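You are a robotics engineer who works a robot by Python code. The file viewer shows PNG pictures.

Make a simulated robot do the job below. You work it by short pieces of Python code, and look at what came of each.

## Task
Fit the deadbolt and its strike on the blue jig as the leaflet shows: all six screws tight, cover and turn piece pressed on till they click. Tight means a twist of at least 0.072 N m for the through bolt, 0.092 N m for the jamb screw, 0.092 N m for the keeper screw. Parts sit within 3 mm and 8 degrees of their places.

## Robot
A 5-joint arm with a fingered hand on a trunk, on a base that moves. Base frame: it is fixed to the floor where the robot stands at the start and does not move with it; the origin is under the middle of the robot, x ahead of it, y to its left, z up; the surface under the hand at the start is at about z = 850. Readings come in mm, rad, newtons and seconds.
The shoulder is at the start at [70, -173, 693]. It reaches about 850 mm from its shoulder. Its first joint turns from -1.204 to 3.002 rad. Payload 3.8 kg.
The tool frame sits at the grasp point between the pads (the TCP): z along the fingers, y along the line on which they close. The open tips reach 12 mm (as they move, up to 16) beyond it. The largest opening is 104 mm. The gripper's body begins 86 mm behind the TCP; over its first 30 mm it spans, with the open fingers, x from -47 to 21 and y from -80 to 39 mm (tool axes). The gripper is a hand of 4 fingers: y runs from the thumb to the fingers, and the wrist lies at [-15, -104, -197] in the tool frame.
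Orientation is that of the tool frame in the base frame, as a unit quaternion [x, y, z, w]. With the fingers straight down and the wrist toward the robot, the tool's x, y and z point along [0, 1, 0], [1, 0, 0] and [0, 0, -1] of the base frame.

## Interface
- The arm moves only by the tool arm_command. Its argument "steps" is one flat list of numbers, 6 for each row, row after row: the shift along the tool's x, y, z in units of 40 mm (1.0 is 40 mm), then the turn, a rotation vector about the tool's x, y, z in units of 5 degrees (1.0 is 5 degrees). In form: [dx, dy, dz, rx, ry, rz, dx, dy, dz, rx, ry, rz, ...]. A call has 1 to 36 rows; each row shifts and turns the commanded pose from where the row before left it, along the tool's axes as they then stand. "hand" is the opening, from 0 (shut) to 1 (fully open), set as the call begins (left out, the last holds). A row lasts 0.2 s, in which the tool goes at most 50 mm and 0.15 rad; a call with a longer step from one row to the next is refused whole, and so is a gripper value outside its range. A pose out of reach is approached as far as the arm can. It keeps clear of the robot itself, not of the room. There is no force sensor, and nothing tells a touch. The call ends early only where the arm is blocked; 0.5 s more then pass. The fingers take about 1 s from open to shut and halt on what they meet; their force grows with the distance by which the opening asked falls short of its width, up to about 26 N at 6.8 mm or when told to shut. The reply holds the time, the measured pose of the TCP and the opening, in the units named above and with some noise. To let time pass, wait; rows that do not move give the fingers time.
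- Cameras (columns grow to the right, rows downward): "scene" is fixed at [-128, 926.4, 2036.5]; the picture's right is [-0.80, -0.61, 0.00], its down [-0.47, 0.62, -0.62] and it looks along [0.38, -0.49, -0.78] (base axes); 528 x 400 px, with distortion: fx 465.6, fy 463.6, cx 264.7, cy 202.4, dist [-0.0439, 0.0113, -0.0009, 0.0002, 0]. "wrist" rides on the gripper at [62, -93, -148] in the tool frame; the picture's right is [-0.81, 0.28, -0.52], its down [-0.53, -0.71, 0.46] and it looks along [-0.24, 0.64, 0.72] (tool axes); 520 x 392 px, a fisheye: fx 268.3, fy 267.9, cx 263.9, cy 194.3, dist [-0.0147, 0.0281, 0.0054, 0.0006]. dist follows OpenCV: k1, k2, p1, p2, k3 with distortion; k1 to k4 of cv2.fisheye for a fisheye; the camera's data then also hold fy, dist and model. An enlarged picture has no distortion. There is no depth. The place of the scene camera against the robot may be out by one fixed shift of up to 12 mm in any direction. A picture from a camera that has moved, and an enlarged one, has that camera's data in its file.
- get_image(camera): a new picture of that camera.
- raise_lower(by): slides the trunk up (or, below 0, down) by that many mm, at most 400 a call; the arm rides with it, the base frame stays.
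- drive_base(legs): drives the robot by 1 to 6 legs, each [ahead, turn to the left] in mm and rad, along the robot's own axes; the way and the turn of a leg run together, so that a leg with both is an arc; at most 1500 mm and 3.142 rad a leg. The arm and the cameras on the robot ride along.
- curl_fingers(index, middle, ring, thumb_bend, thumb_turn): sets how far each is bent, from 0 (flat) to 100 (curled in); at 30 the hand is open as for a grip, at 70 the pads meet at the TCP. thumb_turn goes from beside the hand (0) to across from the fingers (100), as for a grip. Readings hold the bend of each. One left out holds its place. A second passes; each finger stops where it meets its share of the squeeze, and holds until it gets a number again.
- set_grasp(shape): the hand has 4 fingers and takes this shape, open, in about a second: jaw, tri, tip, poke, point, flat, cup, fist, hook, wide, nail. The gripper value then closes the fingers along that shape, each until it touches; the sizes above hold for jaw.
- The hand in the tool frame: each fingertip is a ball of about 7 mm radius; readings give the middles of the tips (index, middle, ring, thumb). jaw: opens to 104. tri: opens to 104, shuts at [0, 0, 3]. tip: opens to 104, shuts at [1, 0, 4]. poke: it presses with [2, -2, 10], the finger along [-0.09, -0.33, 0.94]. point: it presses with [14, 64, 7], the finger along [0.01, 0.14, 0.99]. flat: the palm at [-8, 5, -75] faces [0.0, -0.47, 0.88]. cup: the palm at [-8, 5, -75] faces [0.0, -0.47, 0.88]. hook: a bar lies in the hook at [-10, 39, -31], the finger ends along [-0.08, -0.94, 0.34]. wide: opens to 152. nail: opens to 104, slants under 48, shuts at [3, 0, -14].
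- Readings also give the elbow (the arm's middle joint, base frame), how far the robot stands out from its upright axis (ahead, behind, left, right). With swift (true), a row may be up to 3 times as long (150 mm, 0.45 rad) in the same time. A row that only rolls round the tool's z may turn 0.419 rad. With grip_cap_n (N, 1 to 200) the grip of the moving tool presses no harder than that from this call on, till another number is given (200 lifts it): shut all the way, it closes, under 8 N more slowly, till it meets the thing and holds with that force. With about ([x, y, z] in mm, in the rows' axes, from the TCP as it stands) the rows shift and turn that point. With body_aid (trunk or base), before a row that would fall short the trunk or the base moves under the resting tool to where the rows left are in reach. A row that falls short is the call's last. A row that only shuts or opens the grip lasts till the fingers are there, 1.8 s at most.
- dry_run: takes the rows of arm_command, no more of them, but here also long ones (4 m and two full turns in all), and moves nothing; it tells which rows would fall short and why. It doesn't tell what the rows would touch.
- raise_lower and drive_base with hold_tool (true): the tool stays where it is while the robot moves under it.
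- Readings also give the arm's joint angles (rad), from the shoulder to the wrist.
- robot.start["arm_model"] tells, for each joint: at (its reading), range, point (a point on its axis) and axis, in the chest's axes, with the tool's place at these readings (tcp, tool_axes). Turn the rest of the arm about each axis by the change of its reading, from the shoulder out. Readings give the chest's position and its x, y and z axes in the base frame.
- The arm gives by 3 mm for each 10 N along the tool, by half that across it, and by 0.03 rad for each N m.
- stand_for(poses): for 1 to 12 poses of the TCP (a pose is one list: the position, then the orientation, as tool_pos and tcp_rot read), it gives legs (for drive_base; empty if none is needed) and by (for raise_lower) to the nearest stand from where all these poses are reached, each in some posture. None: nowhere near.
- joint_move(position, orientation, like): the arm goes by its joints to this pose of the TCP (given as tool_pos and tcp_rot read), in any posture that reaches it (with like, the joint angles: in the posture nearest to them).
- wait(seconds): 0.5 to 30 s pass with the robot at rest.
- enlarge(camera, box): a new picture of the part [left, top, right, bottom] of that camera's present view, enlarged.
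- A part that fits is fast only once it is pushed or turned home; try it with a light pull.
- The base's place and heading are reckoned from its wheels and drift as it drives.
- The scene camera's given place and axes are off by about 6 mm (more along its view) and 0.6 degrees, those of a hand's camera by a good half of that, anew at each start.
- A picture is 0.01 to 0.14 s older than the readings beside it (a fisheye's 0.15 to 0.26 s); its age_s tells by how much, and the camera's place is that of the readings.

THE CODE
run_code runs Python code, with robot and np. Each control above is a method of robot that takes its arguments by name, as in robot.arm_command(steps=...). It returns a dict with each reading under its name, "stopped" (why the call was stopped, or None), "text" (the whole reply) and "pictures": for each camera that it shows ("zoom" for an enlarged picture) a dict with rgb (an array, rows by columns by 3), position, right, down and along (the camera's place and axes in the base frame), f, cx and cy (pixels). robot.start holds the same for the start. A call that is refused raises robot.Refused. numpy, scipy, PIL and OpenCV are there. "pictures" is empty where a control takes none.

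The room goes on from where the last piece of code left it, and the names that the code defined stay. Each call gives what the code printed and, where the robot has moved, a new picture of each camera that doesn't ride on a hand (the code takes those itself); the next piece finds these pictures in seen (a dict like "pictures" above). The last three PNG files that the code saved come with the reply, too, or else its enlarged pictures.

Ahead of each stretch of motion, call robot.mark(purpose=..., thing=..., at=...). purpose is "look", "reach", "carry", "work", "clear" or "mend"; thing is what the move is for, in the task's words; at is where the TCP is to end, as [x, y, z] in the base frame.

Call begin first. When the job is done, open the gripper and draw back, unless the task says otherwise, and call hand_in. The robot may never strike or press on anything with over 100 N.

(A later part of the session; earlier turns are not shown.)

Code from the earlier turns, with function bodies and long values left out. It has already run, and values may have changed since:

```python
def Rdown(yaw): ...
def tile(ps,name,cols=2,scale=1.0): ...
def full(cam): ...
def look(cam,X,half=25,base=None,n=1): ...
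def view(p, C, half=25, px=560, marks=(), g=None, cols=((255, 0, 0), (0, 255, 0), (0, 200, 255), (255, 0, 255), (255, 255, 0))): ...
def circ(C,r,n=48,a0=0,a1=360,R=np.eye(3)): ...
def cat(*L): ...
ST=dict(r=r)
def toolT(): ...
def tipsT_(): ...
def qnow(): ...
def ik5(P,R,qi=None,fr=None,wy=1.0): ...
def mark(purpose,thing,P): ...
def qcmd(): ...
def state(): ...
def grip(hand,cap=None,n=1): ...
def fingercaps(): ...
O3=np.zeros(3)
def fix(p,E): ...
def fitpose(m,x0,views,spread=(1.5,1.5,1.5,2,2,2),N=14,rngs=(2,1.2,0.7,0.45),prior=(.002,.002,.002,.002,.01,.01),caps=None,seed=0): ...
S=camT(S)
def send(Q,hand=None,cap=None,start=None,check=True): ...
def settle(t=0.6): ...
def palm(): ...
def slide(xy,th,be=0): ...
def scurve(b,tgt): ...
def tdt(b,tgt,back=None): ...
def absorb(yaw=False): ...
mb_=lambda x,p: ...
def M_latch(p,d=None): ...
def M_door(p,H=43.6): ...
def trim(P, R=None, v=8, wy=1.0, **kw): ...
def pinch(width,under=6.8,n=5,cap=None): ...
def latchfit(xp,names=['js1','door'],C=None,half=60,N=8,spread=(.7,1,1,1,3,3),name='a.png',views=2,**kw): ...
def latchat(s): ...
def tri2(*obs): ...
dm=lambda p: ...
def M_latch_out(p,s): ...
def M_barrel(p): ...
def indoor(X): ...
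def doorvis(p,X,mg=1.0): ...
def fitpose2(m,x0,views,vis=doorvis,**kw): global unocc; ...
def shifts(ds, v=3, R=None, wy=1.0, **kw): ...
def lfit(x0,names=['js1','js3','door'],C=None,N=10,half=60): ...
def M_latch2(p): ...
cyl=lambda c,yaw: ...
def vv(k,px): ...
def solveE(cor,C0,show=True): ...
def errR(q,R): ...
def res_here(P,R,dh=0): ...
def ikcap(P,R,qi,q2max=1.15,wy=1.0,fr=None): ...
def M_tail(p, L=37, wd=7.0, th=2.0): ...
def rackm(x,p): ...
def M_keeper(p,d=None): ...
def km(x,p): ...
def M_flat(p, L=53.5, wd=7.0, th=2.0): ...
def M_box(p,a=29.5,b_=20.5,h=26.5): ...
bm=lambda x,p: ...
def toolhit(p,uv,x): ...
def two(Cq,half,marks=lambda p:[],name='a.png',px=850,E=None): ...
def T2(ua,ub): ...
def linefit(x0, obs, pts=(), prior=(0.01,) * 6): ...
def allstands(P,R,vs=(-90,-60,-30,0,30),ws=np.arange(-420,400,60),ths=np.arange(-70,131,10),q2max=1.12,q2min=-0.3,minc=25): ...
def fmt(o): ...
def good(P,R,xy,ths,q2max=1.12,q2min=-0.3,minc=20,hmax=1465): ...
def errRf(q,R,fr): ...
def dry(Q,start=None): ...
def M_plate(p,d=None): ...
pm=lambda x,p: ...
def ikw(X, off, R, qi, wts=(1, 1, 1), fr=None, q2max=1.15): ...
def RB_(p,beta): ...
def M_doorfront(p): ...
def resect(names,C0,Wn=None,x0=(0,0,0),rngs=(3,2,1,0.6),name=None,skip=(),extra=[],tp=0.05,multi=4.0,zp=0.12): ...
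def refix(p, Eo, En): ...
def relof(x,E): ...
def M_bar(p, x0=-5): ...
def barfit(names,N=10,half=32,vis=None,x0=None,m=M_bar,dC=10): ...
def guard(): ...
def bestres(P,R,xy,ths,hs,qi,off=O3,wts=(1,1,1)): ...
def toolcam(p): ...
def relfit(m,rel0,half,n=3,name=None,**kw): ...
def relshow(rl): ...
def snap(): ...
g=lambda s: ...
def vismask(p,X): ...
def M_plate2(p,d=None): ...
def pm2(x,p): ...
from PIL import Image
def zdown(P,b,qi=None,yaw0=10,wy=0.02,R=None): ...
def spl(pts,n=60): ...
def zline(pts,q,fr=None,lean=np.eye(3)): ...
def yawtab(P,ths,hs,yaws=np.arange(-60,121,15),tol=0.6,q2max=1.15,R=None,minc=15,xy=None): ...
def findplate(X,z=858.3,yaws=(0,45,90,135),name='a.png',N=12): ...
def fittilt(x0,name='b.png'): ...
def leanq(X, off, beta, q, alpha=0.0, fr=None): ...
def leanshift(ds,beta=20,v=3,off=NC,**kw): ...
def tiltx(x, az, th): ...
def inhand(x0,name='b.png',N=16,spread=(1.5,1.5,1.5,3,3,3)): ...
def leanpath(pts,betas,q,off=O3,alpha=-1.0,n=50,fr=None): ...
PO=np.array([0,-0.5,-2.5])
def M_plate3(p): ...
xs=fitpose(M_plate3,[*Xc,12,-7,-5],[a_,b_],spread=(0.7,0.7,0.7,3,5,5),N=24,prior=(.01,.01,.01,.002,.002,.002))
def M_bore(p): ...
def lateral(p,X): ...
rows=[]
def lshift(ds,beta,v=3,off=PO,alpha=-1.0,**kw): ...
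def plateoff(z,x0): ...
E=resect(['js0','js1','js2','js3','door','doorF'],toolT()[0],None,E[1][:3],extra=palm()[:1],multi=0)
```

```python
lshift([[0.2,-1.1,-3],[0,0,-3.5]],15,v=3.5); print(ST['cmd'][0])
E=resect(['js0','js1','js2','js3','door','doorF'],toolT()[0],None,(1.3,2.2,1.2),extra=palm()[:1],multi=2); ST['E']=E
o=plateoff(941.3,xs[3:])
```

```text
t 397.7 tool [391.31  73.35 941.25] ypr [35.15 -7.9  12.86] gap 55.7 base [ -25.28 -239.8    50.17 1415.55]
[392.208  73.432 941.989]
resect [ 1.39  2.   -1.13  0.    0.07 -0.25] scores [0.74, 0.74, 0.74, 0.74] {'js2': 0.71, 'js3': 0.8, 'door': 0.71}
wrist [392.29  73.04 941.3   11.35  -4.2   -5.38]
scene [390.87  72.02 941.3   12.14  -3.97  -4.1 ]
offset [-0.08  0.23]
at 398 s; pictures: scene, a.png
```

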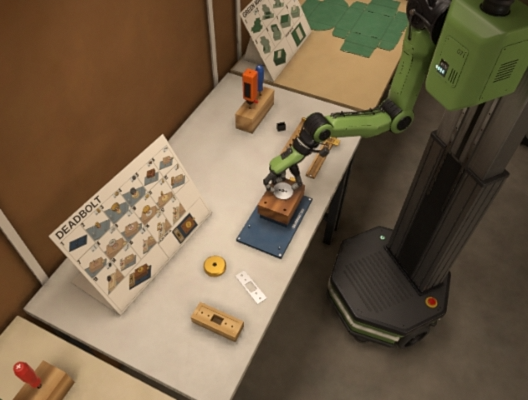

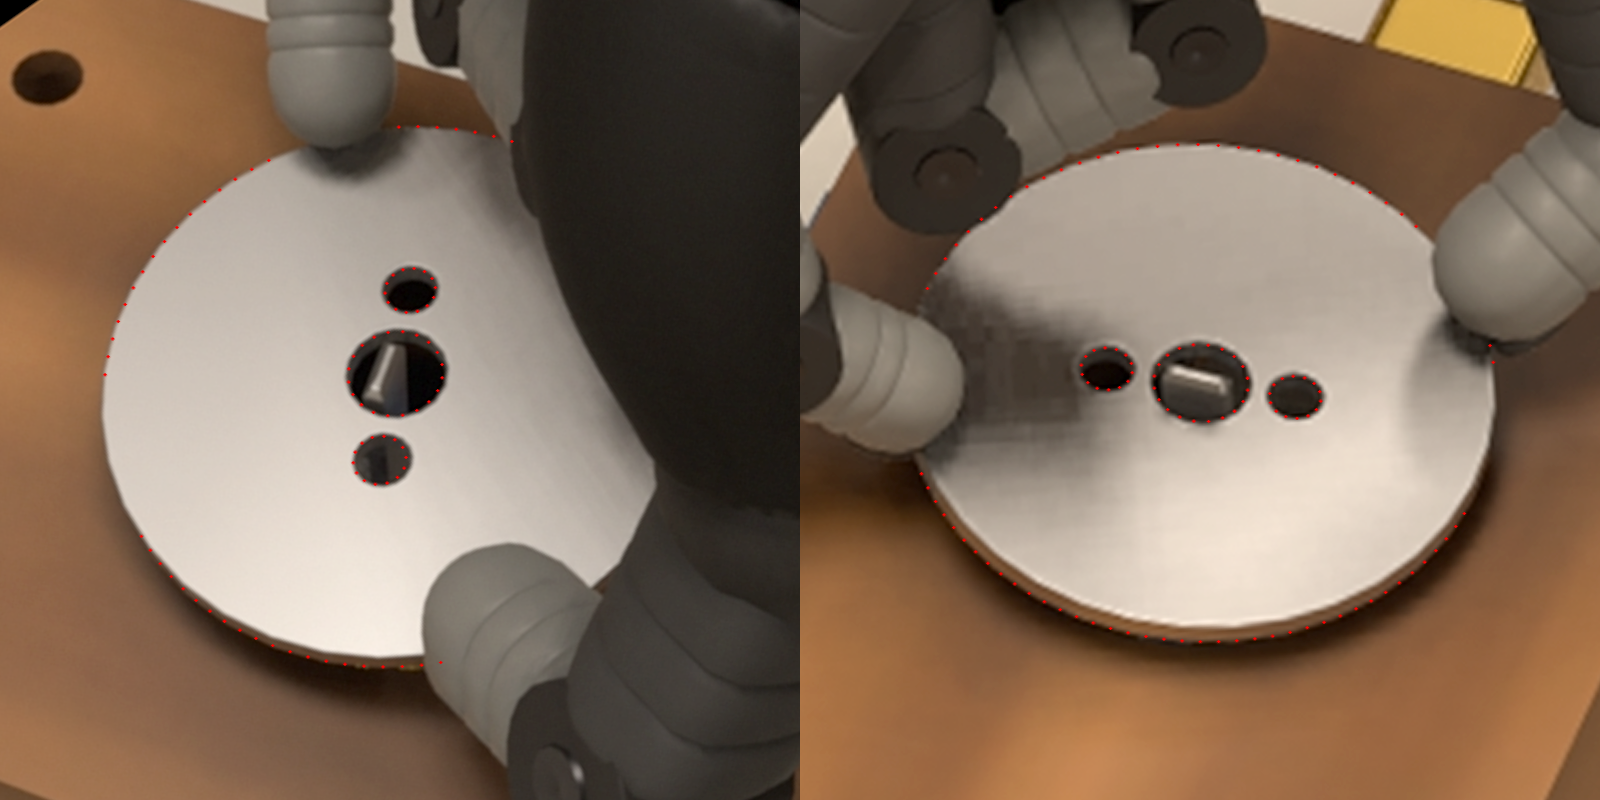

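```python
lshift([[0,0,-8.8],O3+1e-3],15,v=3); print(ST['cmd'][0],ST['r']['fingertips'])
E=resect(['js0','js1','js2','js3','door','doorF'],toolT()[0],None,(1.3,2.2,0.3),extra=palm()[:1],multi=2); ST['E']=E
o=plateoff(933.8,[12,0,0])
```

```text
t 398.6 tool [391.03  74.02 934.55] ypr [35.15 -7.71 12.74] gap 55.7 base [ -25.5  -239.85   50.17 1415.65]
[392.21   73.432 933.19 ] [[-0.3, 31.7, -7.4], [-8.8, -2.4, -58.0], [-24.3, -4.5, -66.1], [0.1, -33.2, -9.0]]
resect [ 1.07  0.96  0.54  0.07  0.11 -0.23] scores [0.73, 0.73, 0.73, 0.73] {'js2': 0.71, 'js3': 0.8, 'door': 0.69}
wrist [391.92  72.16 933.8   12.26  -0.92  -1.97]
scene [391.58  71.01 933.8   17.65   3.1    0.15]
offset [ 0.44 -0.3 ]
at 399 s; pictures: scene, a.png
```

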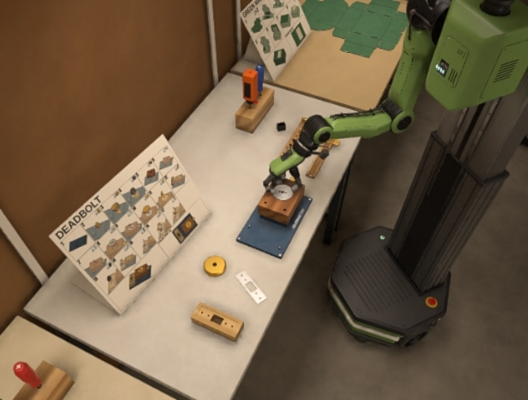

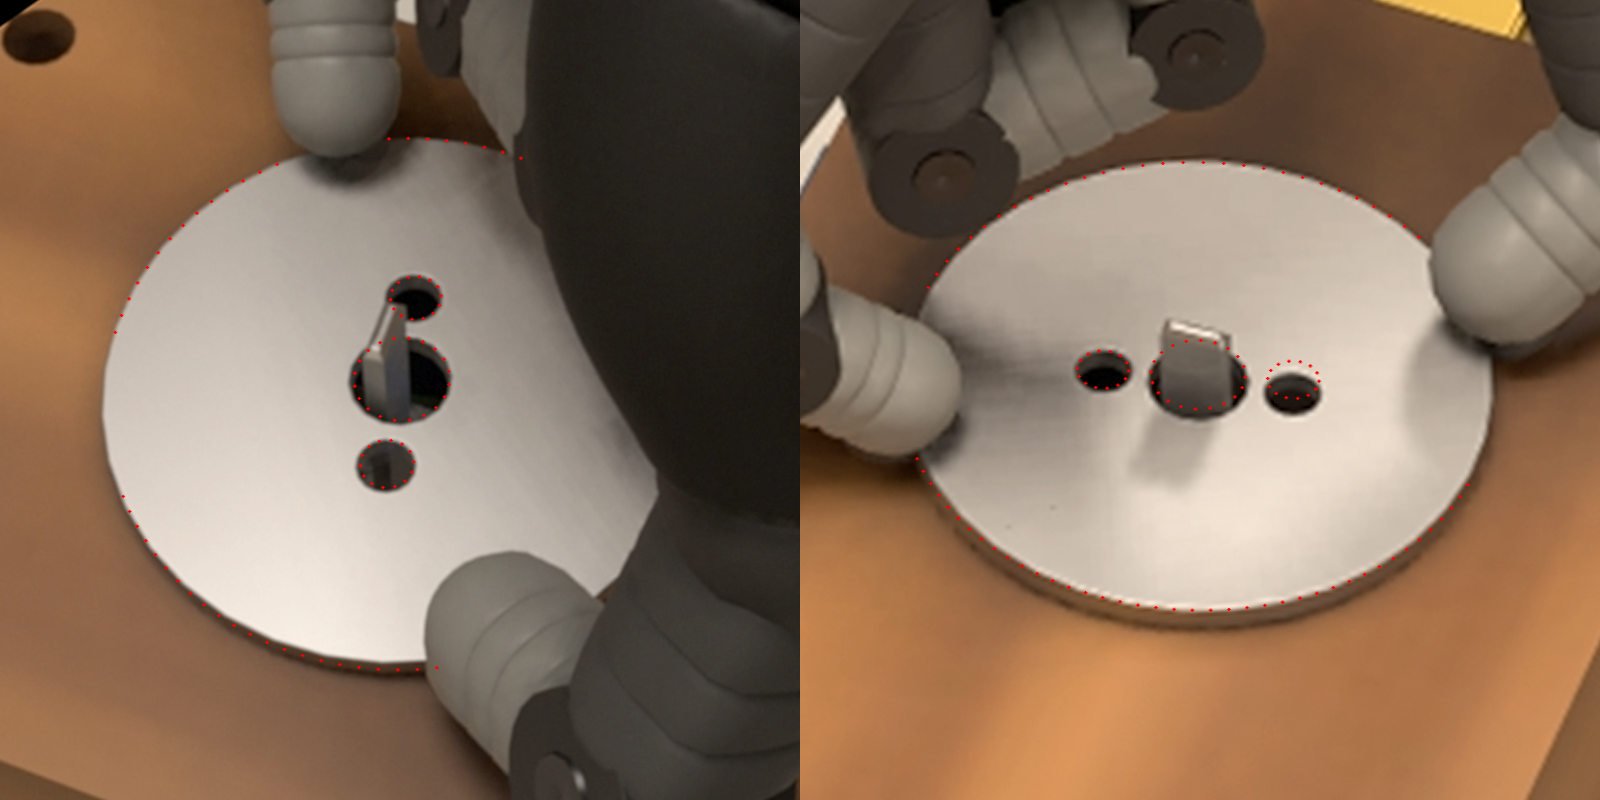

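```python
PN=np.array([0,-0.7,0.5])
def stroke(b0,b1,step=2.5,dz=0,alpha=-1.0,**kw):
    Pc,Rc_=ST['cmd']; q=ik5(Pc,Rc_,qnow()); X=Pc+Rc_@PN; n=int(np.ceil(abs(b1-b0)/step)); Q=[]
    for t in np.linspace(0,1,n+1)[1:]:
        s=0.5*t+0.5*t*t*(3-2*t); q,y=leanq(X+[0,0,dz*min(1,4*t)],PN,b0+(b1-b0)*s,q,alpha=alpha); Q.append(q)
    print('yaw ->',round(y,1)); return send(np.array(Q),**kw)
mark('work','mounting plate',ST['cmd'][0])
stroke(15,-19,step=3.0); print(ST['r']['fingertips'])
E=resect(['js0','js1','js2','js3','door','doorF'],toolT()[0],None,(1.0,1.2,0.5),extra=palm()[:1],multi=3); ST['E']=E
o=plateoff(933.8,[55,0,0])
```

```text
yaw -> 81.0
t 401.4 tool [387.12  65.62 931.65] ypr [81.42 18.65 -2.23] gap 25.4 base [ -26.69 -242.27   50.16 1415.05]
[[3.2, 15.8, -15.8], [-8.8, -2.4, -58.0], [-24.3, -4.5, -66.1], [5.1, -23.9, -13.7]]
resect [-0.01  1.8   0.83 -0.03  0.1  -0.2 ] scores [0.69, 0.68, 0.68, 0.68] {'js0': 0.75, 'js1': 0.84, 'js2': 0.75, 'js3': 0.73, 'door': 0.58, 'doorF': 0.47}
wrist [391.89  74.63 933.8   41.7   -1.69   6.11]
scene [391.69  71.94 933.8   54.59   0.13   1.41]
offset [0.11 1.79]
at 415 s; pictures: scene, a.png
```

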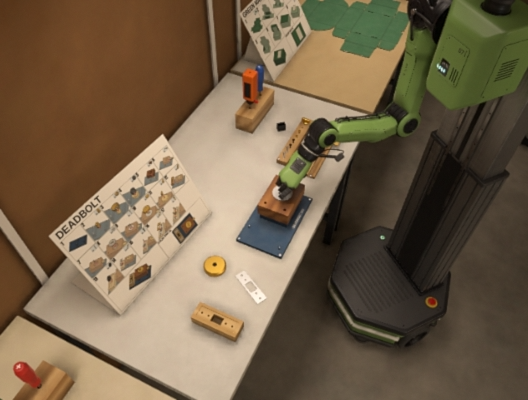

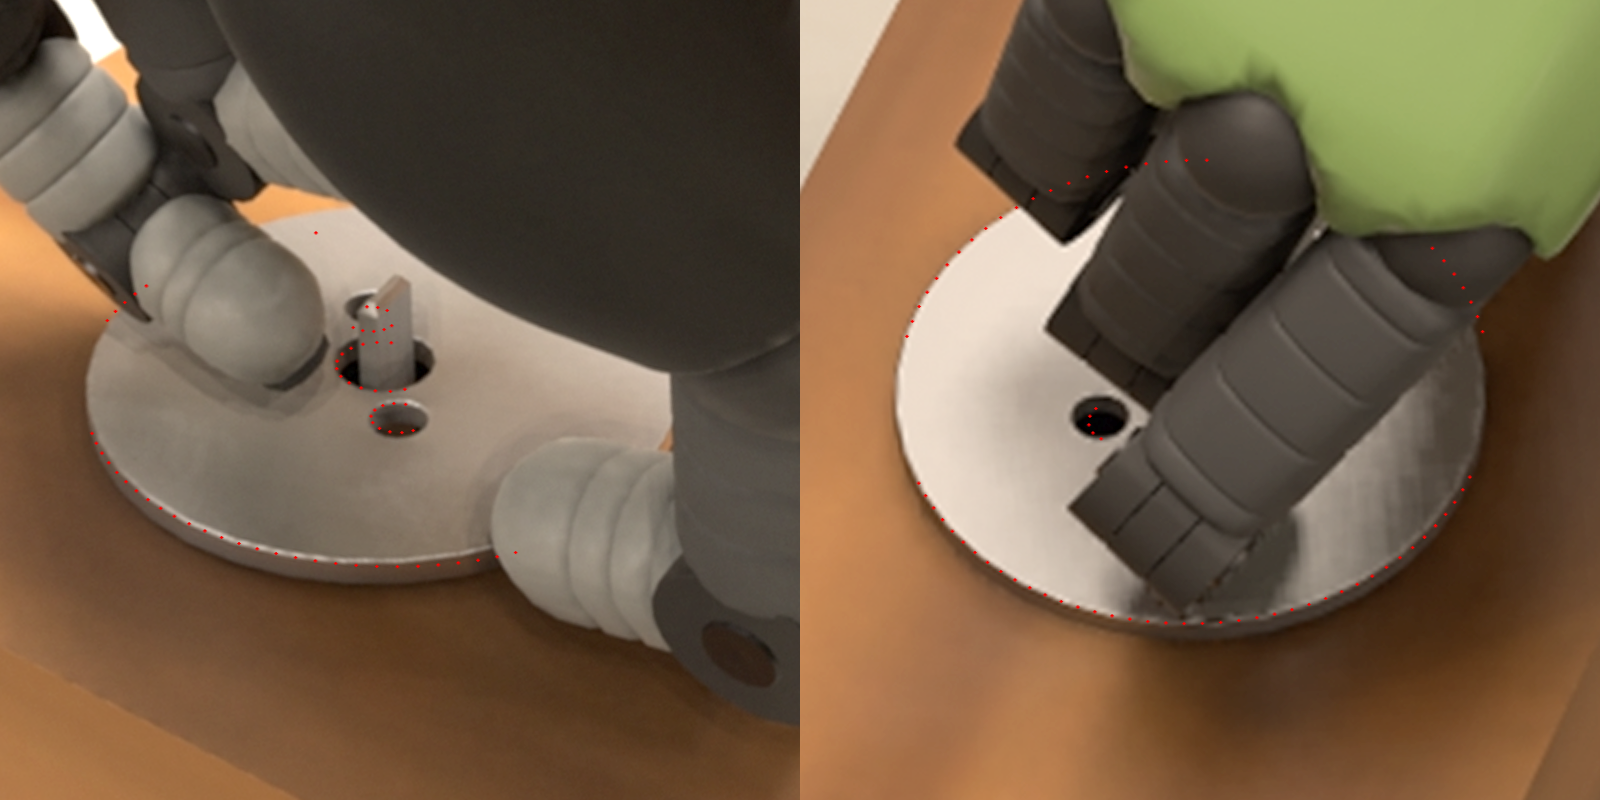

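```python
mark('clear','mounting plate',ST['cmd'][0]+[0,0,9])
print(ST['r']['fingertips'])
r=shifts([[0,0,9]],v=4.5,wy=0.03,hand=58.5/104,cap=200); settle(0.5); state(); print(ST['r']['fingertips'],ST['r']['bend'])
va,vb=two(np.array([391,72,936.]),55,lambda p:[],'a.png',px=800)
```

```text
[[3.2, 15.8, -15.8], [-8.8, -2.4, -58.0], [-24.3, -4.5, -66.1], [5.1, -23.9, -13.7]]
t 416.8 tool [391.05  74.63 942.95] ypr [81.31 18.7  -1.91] gap 58.6 base [ -24.79 -239.38   50.21 1414.95]
t 417.3 tool [391.39  73.75 942.15] ypr [81.31 18.7  -1.91] gap 58.6 base [ -24.79 -238.87   50.17 1414.95]
[[-0.6, 35.5, -6.4], [-9.0, -3.8, -46.8], [-25.0, -7.3, -55.3], [0.3, -36.9, -6.7]] [52.0, 93.0, 95.0, 38.0, 100.0]
at 417 s; pictures: scene, a.png
```

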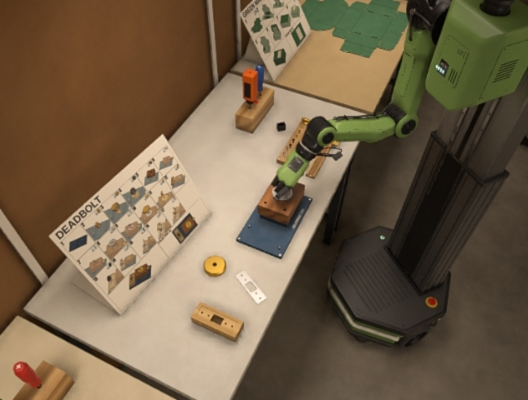

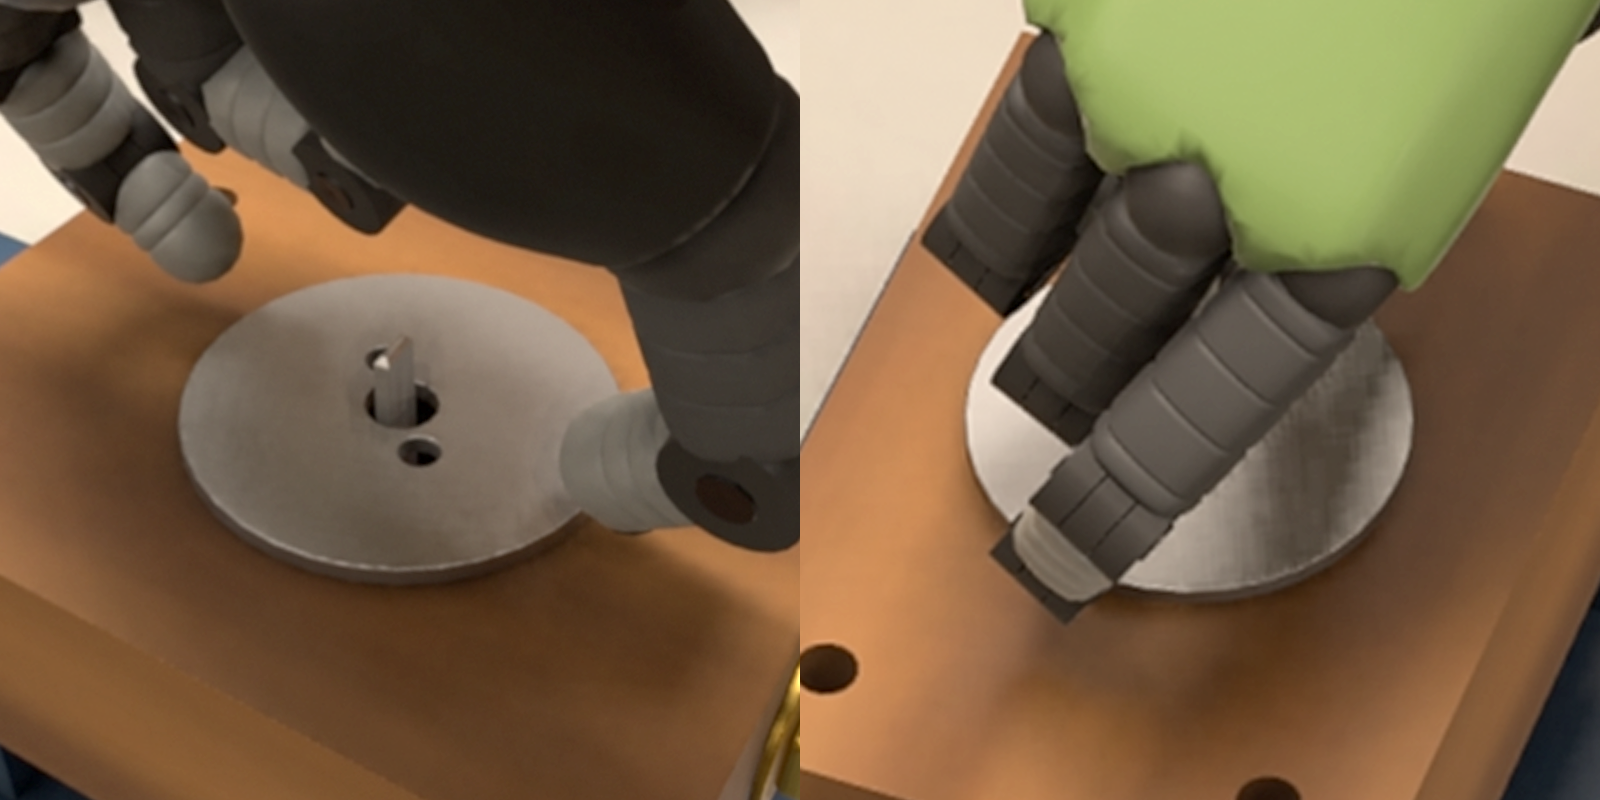

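```python
qc=qcmd()
mark('reach','mounting plate',ST['cmd'][0])
stroke(-19,11,step=5,dz=-2); settle(0.5)
E=resect(['js0','js1','js2','js3','door','doorF'],toolT()[0],None,(1.0,1.5,0.5),extra=palm()[:1],multi=3); ST['E']=E
def plateyaw(y0):
    C=np.array([390.8,72.2,933.8]); a_=fix(look('wrist',C+ST['E'][1][:3],45,None,3),ST['E']); b_=look('scene',C,45,S,6); out=[]
    import io,contextlib
    for p in (a_,b_):
        with contextlib.redirect_stdout(io.StringIO()):
            x=fitpose(M_plate3,[*C,y0,0,0],[p],spread=(0.7,0.7,0,8,0,0),N=16,prior=(.002,.002,50,.002,50,50))
        print(p['cam'],x[:4].round(2)); out.append((x,view(p,C,55,800,marks=[ST['mod'](p)[0]])))
    tile([o[1] for o in out],'a.png',2); return out
out=plateyaw(44); va,vb=out[0][1],out[1][1]; print(ST['cmd'][0],(tipsT_()-E[1][:3]-[390.8,72.2,933.8])@Rdown(40.5))
```

```text
yaw -> 40.5
Traceback (most recent call last):
  File "code295", line 3, in <module>
    stroke(-19,11,step=5,dz=-2); settle(0.5)
    ~~~~~~^^^^^^^^^^^^^^^^^^^^^
  File "code293", line 6, in stroke
    print('yaw ->',round(y,1)); return send(np.array(Q),**kw)
                                       ~~~~^^^^^^^^^^^^^^^^^^
  File "code54", line 21, in send
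    r=upd(robot.arm_command(steps=rows[6*i:6*(i+m)],**kw)); kw={}
          ~~~~~~~~~~~~~~~~~^^^^^^^^^^^^^^^^^^^^^^^^^^^^^^
Refused: row 3 steps farther than a row can; nothing moved
at 417 s; pictures: scene
```

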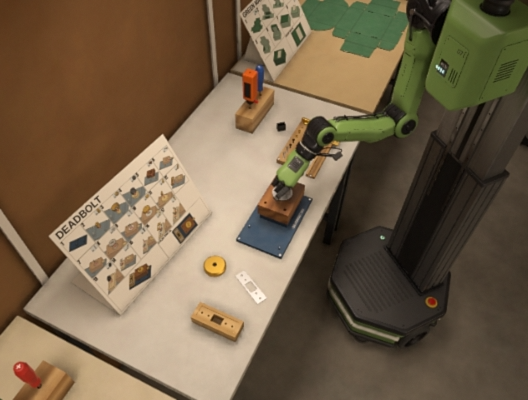

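```python
stroke(-19,11,step=3.4,dz=-2); settle(0.5)
E=resect(['js0','js1','js2','js3','door','doorF'],toolT()[0],None,(1.0,1.5,0.5),extra=palm()[:1],multi=3); ST['E']=E
def plateyaw(y0):
    C=np.array([390.8,72.2,933.8]); a_=fix(look('wrist',C+ST['E'][1][:3],45,None,3),ST['E']); b_=look('scene',C,45,S,6); out=[]
    import io,contextlib
    for p in (a_,b_):
        with contextlib.redirect_stdout(io.StringIO()):
            x=fitpose(M_plate3,[*C,y0,0,0],[p],spread=(0.7,0.7,0,8,0,0),N=16,prior=(.002,.002,50,.002,50,50))
        print(p['cam'],x[:4].round(2)); out.append((x,view(p,C,55,800,marks=[ST['mod'](p)[0]])))
    tile([o[1] for o in out],'a.png',2); return out
out=plateyaw(44); va,vb=out[0][1],out[1][1]; print(ST['cmd'][0],(tipsT_()-E[1][:3]-[390.8,72.2,933.8])@Rdown(40.5))
```

```text
yaw -> 40.5
t 419.6 tool [391.52  74.43 939.75] ypr [40.39 -6.29  9.12] gap 58.7 base [ -25.12 -239.52   50.17 1415.75]
resect [ 1.18  1.59  2.51  0.12  0.06 -0.18] scores [0.72, 0.72, 0.72, 0.72] {'js2': 0.7, 'js3': 0.79, 'door': 0.68}
wrist [391.79  72.83 933.8   46.31]
scene [391.91  73.59 933.8   45.09]
[391.48   73.553 940.179] [[ -1.215  35.422 -10.329]
 [-17.096  -4.669 -47.582]
 [-34.416  -8.3   -52.809]
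 [ -0.29  -36.971  -9.317]]
at 420 s; pictures: scene, a.png
```

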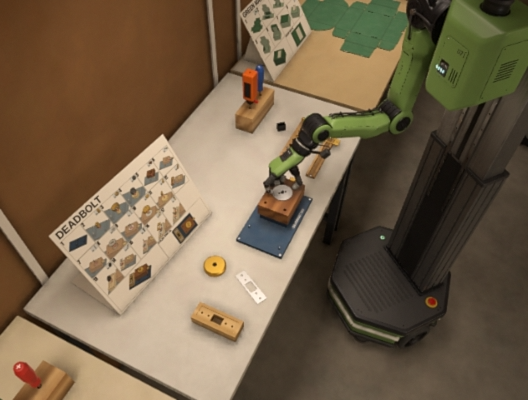

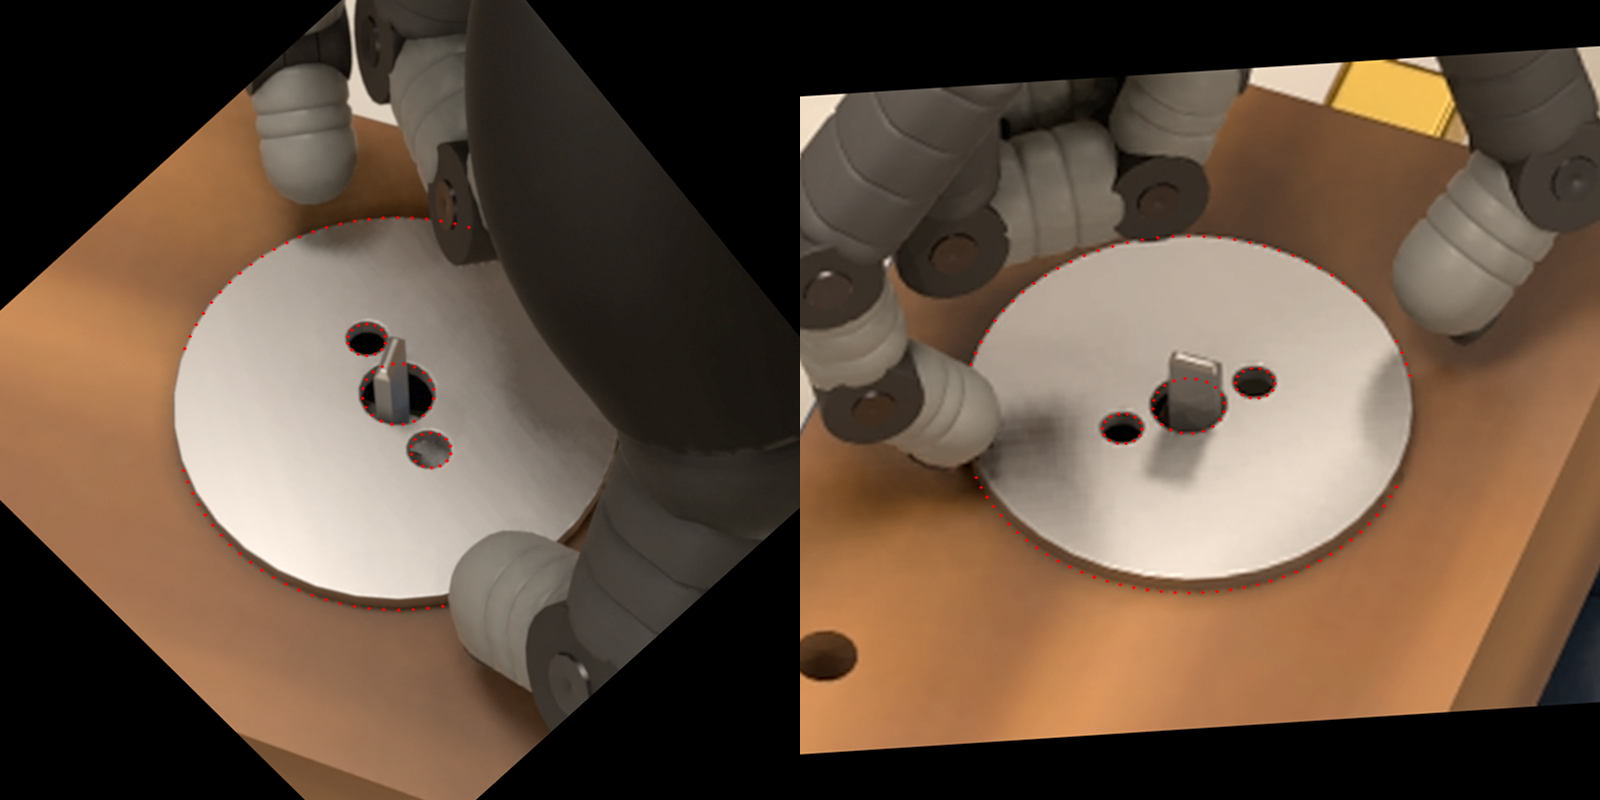

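```python
Rr=Rdown(40.5); Cp=np.array([391.85,73.3,933.8])
for n,ua,ub in (('index',(308,158),(948-800,412)),('thumb',(510,592),(1452-800,275))):
    X,e=tri2((va,ua),(vb,ub)); print(n,X.round(1),np.round(e,2),(Rr.T@(X-Cp)).round(1))
```

```text
index [418.1  95.8 945.4] [0.31 0.31] [  0.1  34.6 -11.6]
thumb [363.   48.4 946. ] [0.24 0.24] [ -0.1 -38.1 -12.2]
at 420 s; pictures: none, as the robot has not moved
```

View leaflet.png

```text
The path leaflet.png is not an absolute path, it should start with `/`. Maybe you meant /leaflet.png?
```

```python
import os; print(os.getcwd(), os.path.abspath('leaflet.png'))
Image.open('leaflet.png').save('l2.png')
o=plateyaw(45.5)
```

```text
/workdir/runs/start0 /workdir/runs/start0/leaflet.png
wrist [391.84  72.84 933.8   46.16]
scene [391.93  73.56 933.8   45.41]
at 420 s; pictures: l2.png, a.png
```

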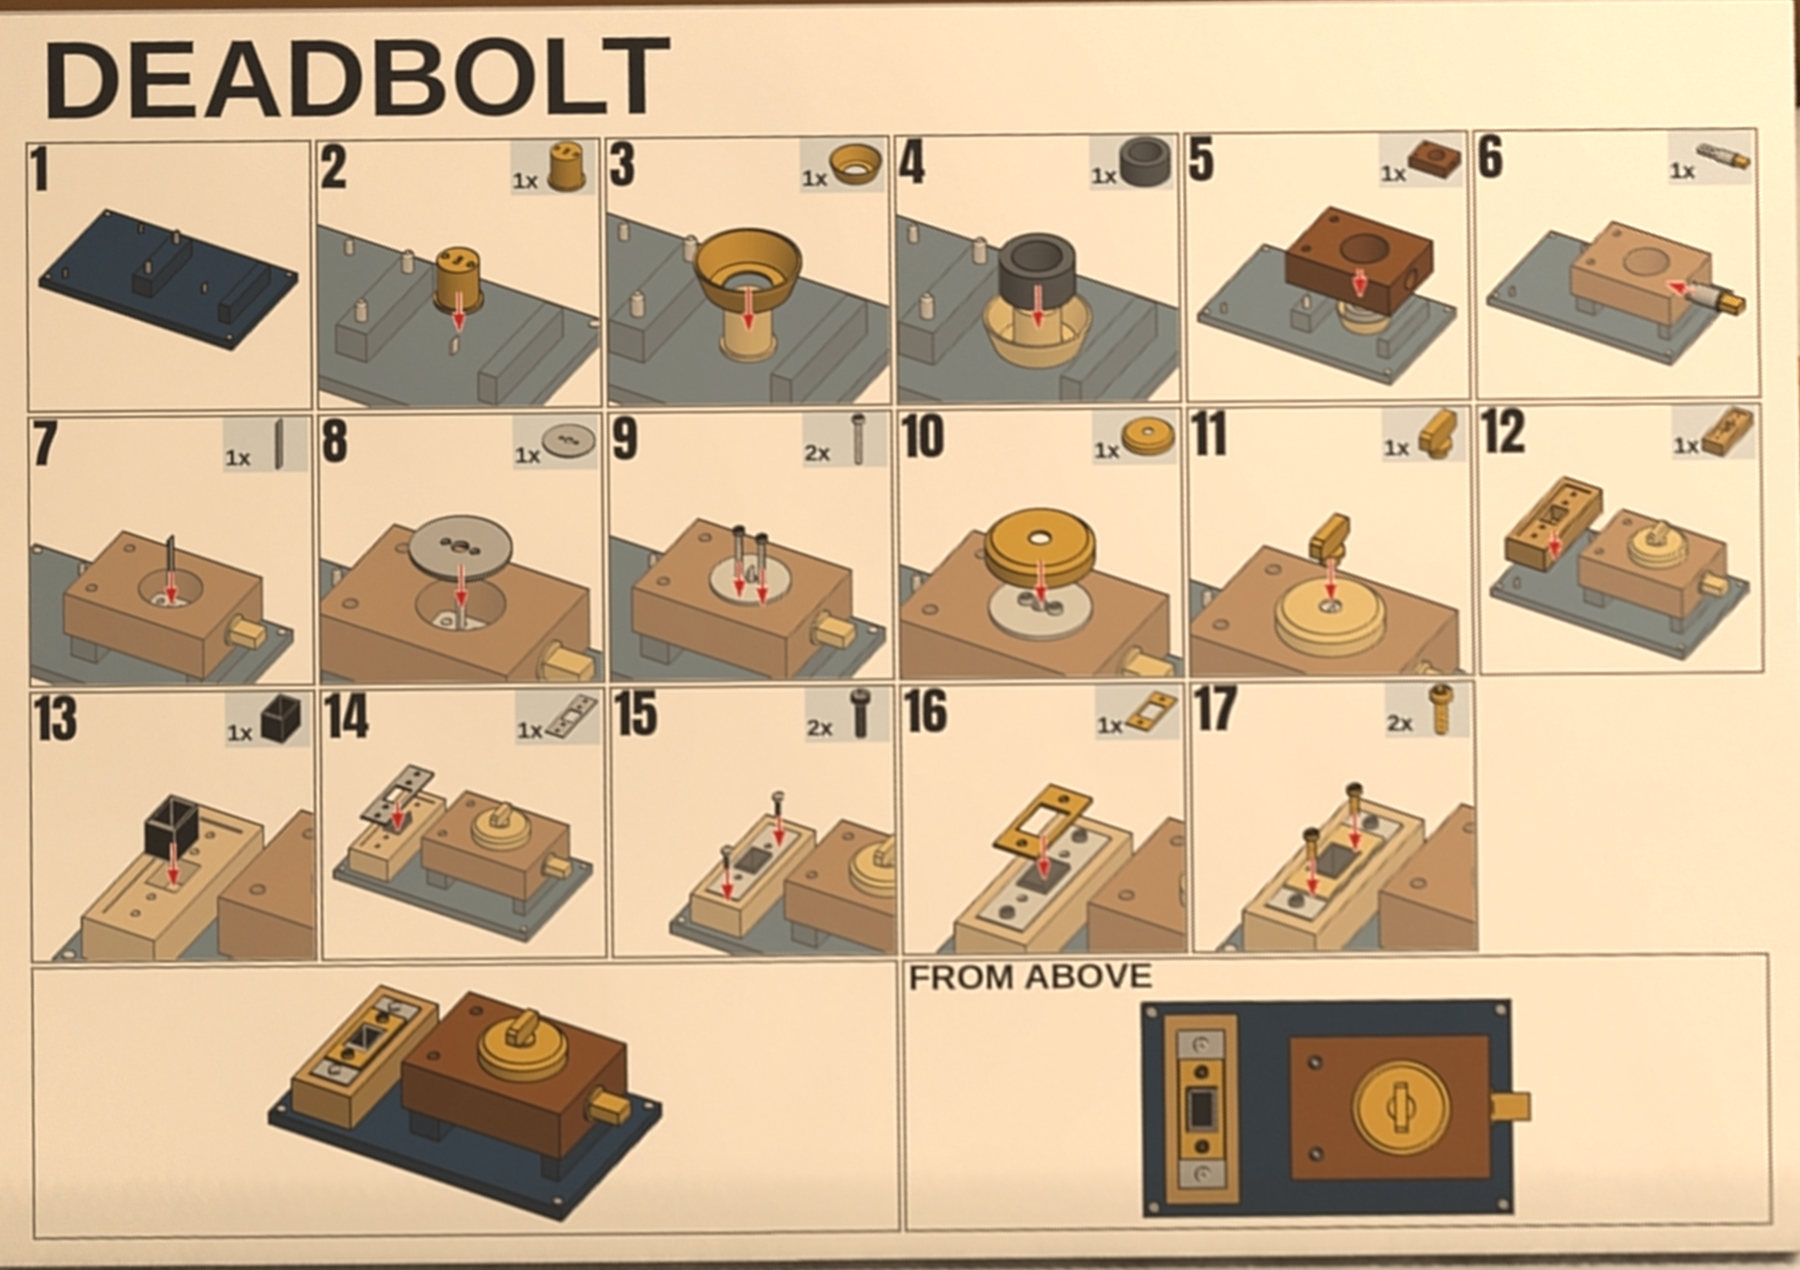

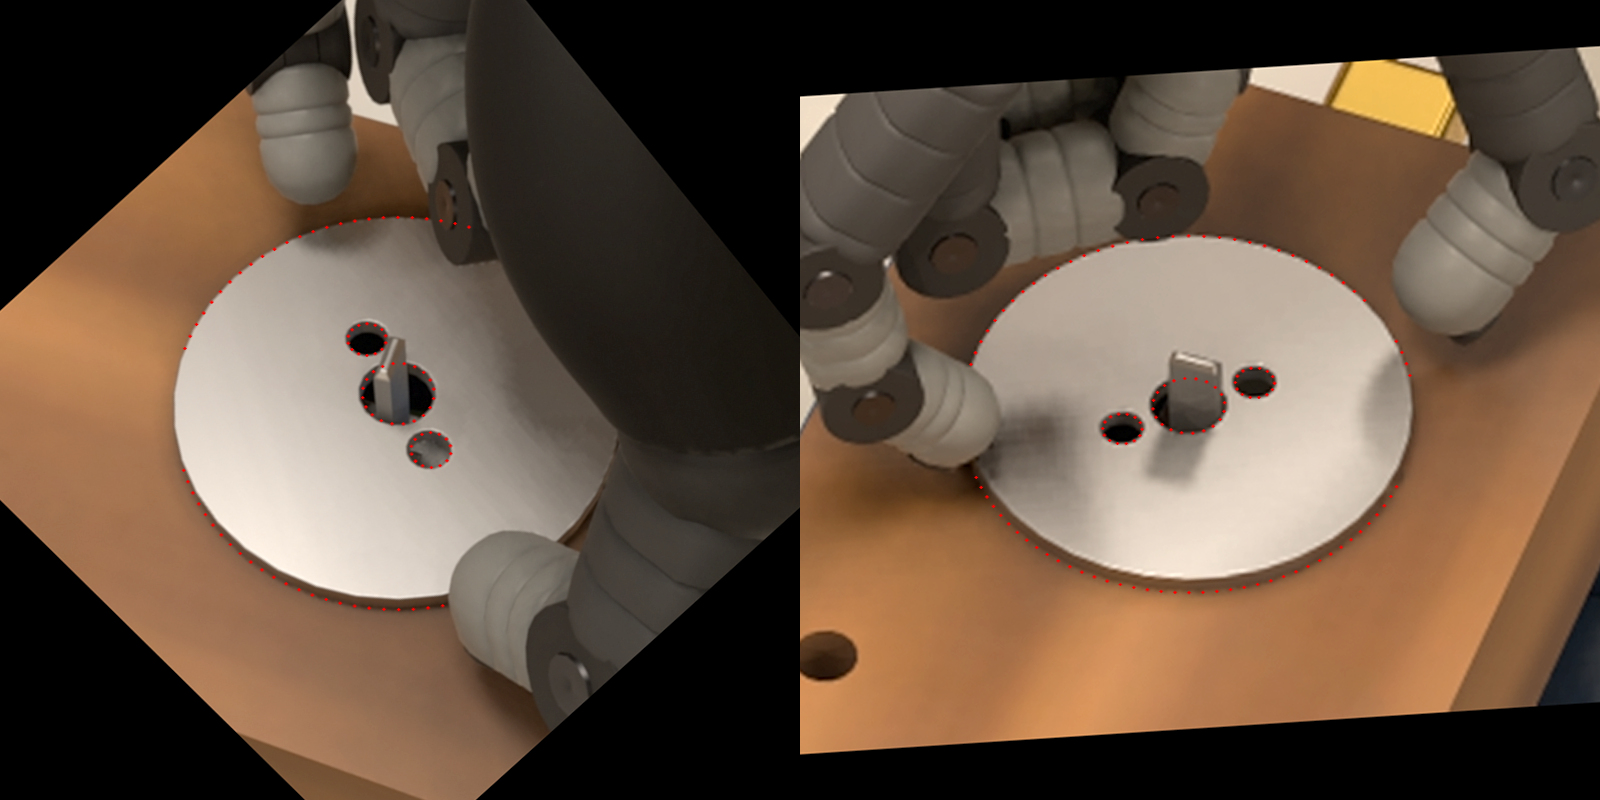

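```python
mark('reach','mounting plate',[392.8,74.6,932.4])
lshift([[1.3,1.1,-2.8],[0,0,-5.0]],11,hand=55.3/104,cap=200)
settle(0.5); print(tipsT_().round(1))
vs=two(np.array([391.5,73,934]),55,px=800)
```

```text
t 421.5 tool [394.17  76.97 931.95] ypr [40.53 -6.25  8.95] gap 54.0 base [ -25.09 -239.32   50.17 1415.65]
[[420.9  96.5 940. ]
 [401.9  60.1 976.4]
 [410.4  44.8 982.5]
 [368.2  52.1 941.3]]
at 422 s; pictures: scene, a.png
```

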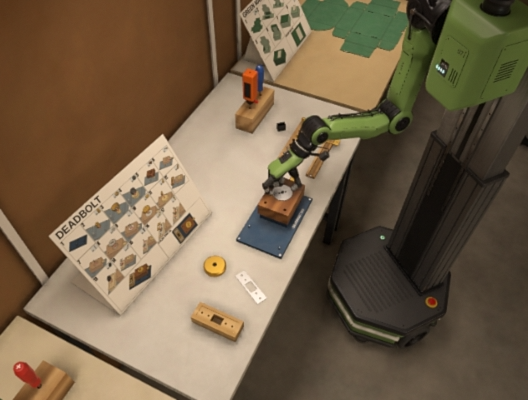

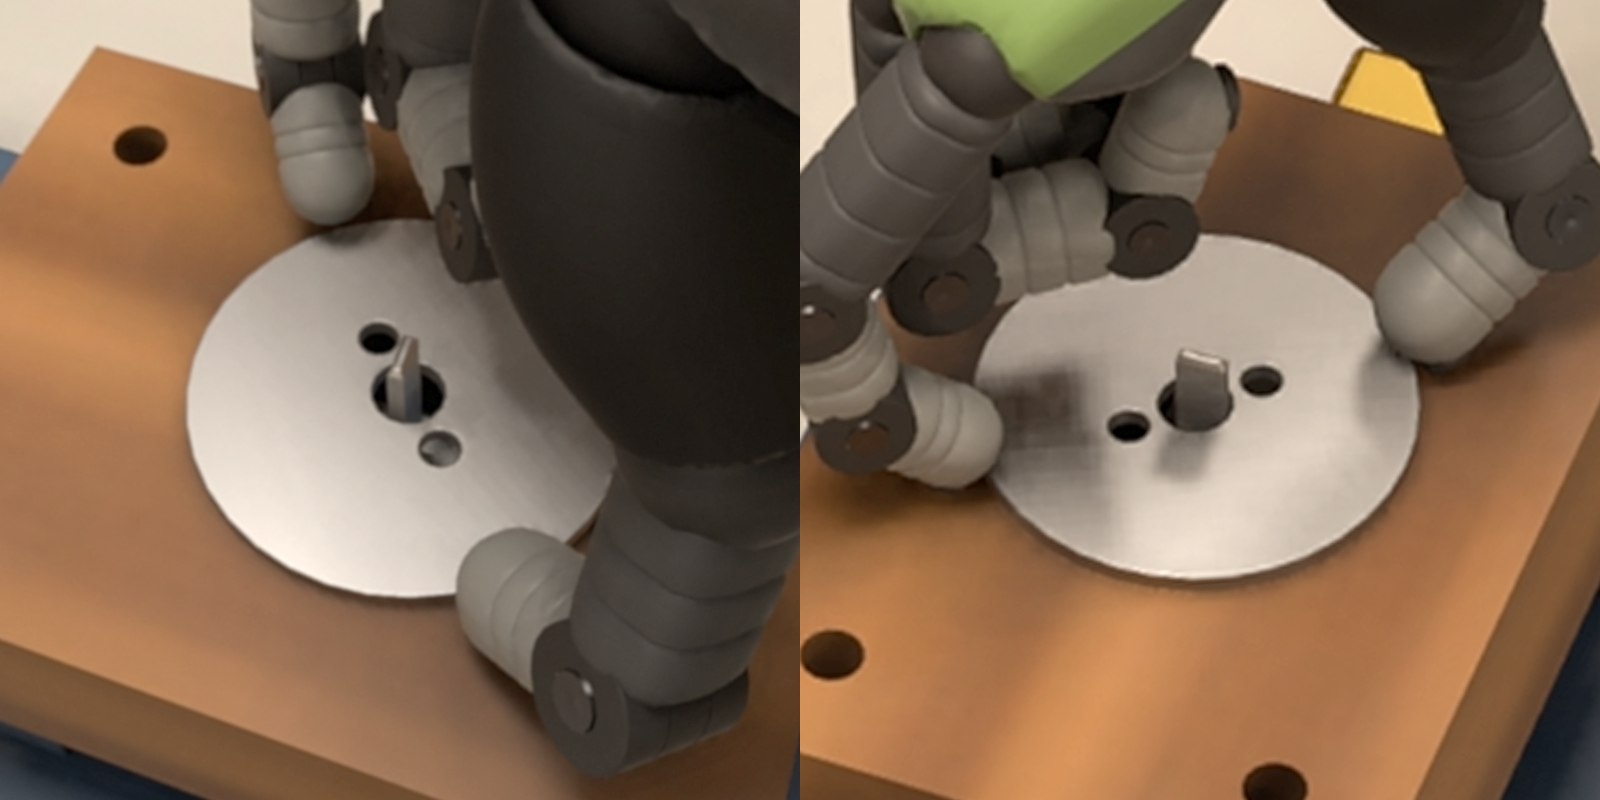

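```python
mark('work','mounting plate',ST['cmd'][0])
lshift([[0,0,-0.5]],11)
grip(0,cap=7)
print(tipsT_().round(1))
stroke(11,-8,step=3)
print(ST['r']['finger_gap'],tipsT_().round(1))
Wk=full('wrist')
lshift([[0,0,0.5],[0,0,3]],-8,hand=58.5/104,cap=200)
settle(0.5)
o=plateyaw(68)
```

```text
t 422.7 tool [391.23  73.98 932.85] ypr [40.53 -6.25  8.95] gap 54.9 base [ -25.46 -239.66   50.17 1415.75]
t 423.8 tool [389.17  73.88 930.75] ypr [40.5  -6.32  8.86] gap 42.7 base [ -25.5  -239.85   50.17 1415.95]
[[1.9, 23.5, -13.5], [-9.0, -3.4, -53.1], [-24.5, -7.9, -61.0], [-0.4, -31.6, -13.3]] [69.0, 97.0, 99.0, 39.0, 100.0]
[[407.3  88.4 944.8]
 [398.2  56.8 981.1]
 [405.5  41.1 985.9]
 [366.8  51.  943.2]]
yaw -> 67.5
t 426.6 tool [388.31  70.59 930.55] ypr [67.36  7.4  -2.37] gap 36.1 base [ -28.85 -241.33   50.17 1416.55]
36.1 [[393.7  93.2 947. ]
 [387.9  68.2 990. ]
 [401.2  59.5 999. ]
 [369.3  48.  943.1]]
t 428.8 tool [392.58  74.63 934.95] ypr [67.48  7.58 -2.18] gap 58.1 base [ -25.18 -239.82   50.17 1414.15]
wrist [389.63  71.16 933.8   62.8 ]
scene [392.41  72.28 933.8   62.45]
at 429 s; pictures: scene, a.png
```

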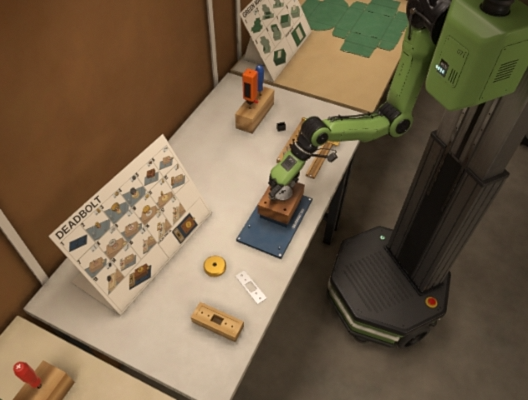

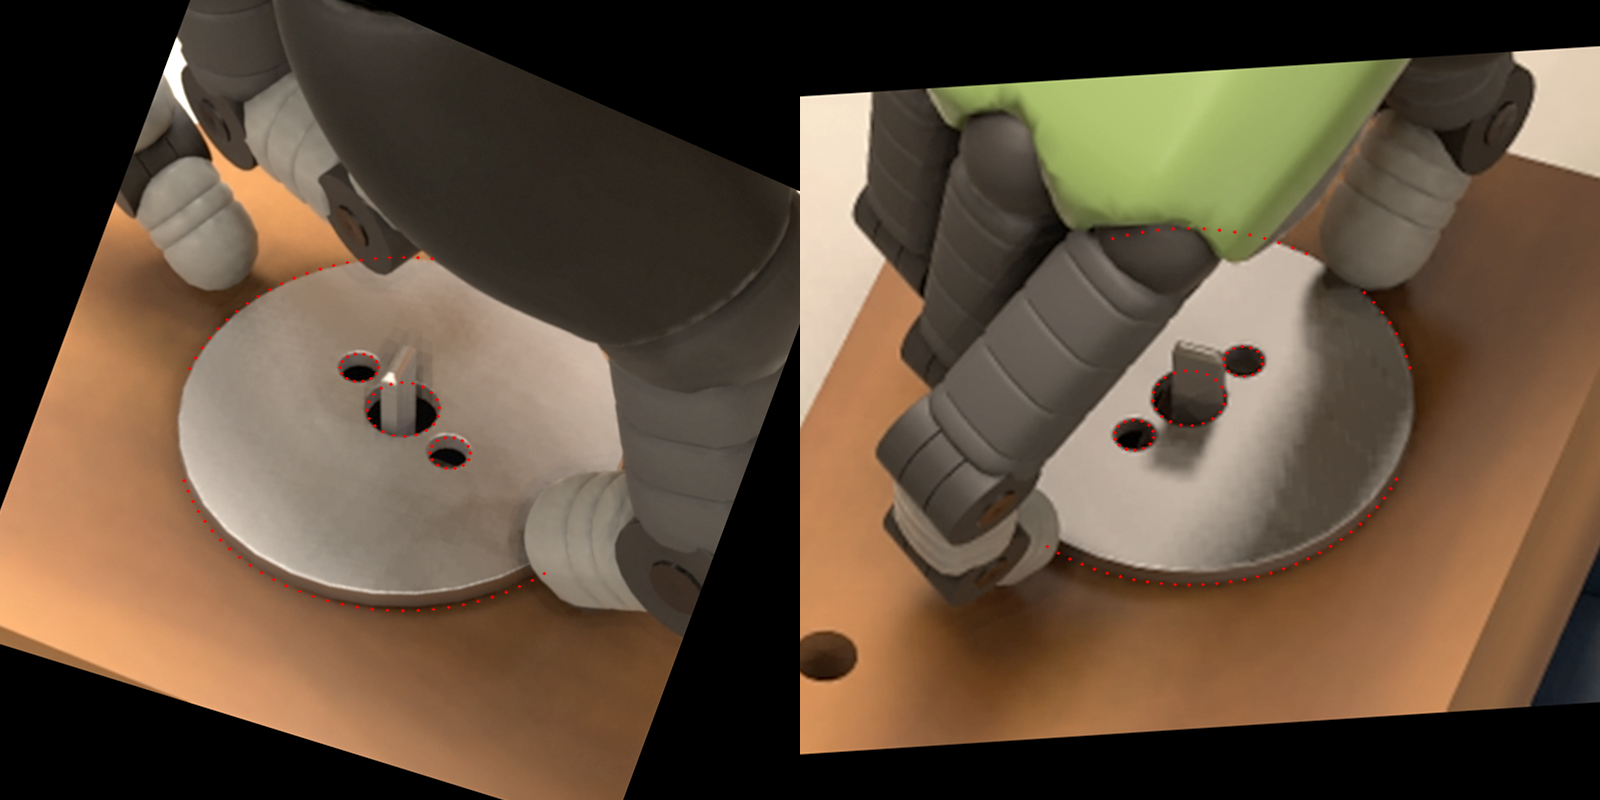

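```python
PN=np.array([0.7,-0.7,-3.5])
def lpath(keys,off,q=None,step=3.0,vs=3.0):
    # keys: list of (X,beta,alpha); from the present command
    Pc,Rc_=ST['cmd']; q=ik5(Pc,Rc_,qnow()) if q is None else q; Q=[]; X0,b0,a0=keys[0]
    if X0 is None: X0=Pc+Rc_@off
    for X,b,a in keys[1:]:
        X=np.asarray(X,float); n=int(max(np.ceil(abs(b-b0)/step),np.ceil(np.linalg.norm(X-X0)/vs),1))
        for t in np.linspace(0,1,n+1)[1:]:
            q,y=leanq(X0+(X-X0)*t,off,b0+(b-b0)*t,q,alpha=a0+(a-a0)*t); Q.append(q)
        X0,b0,a0=X,b,a
    print('yaw ->',round(y,1)); return np.array(Q)
Pc,Rc_=ST['cmd']; print(Pc+Rc_@PN)
mark('reach','mounting plate',[392,73,931])
Q=lpath([(None,-8,-1),([392.4,72.6,941],2,-0.5),([392.4,72.4,939],11,0),([392.4,72.4,934.8],11,0)],PN)
send(Q,hand=55.3/104,cap=200)
print(tipsT_().round(1),ST['r']['fingertips'])
send(lpath([(None,11,0),([392.2,72.3,932.0],11,0.3)],PN,vs=1.5),hand=44/104,cap=8)
settle(0.5); print(ST['r']['finger_gap'],tipsT_().round(1),ST['r']['fingertips'])
vs=two(np.array([391.5,73,934]),55,px=800)
```

```text
[391.011  74.697 938.739]
yaw -> 39.9
t 431.3 tool [393.35  73.36 931.55] ypr [39.92 -6.91  8.47] gap 55.4 base [ -25.3  -239.89   50.17 1414.15]
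[[420.3  94.1 939.7]
 [401.6  56.9 976.1]
 [409.9  41.6 981.5]
 [367.6  50.2 941.8]] [[0.2, 34.0, -8.2], [-9.1, -4.1, -47.2], [-24.8, -7.5, -55.7], [0.7, -34.6, -10.4]]
yaw -> 39.7
t 432.2 tool [393.23  72.77 931.15] ypr [39.92 -6.81  8.42] gap 53.4 base [ -25.32 -239.99   50.16 1414.25]
53.4 [[419.7  92.5 940.8]
 [403.7  55.4 983.9]
 [412.1  40.2 986.6]
 [369.2  49.3 942.1]] [[0.1, 33.1, -9.7], [-9.6, -2.8, -55.6], [-25.8, -6.1, -61.5], [-0.3, -33.3, -11.3]]
at 433 s; pictures: scene, a.png
```

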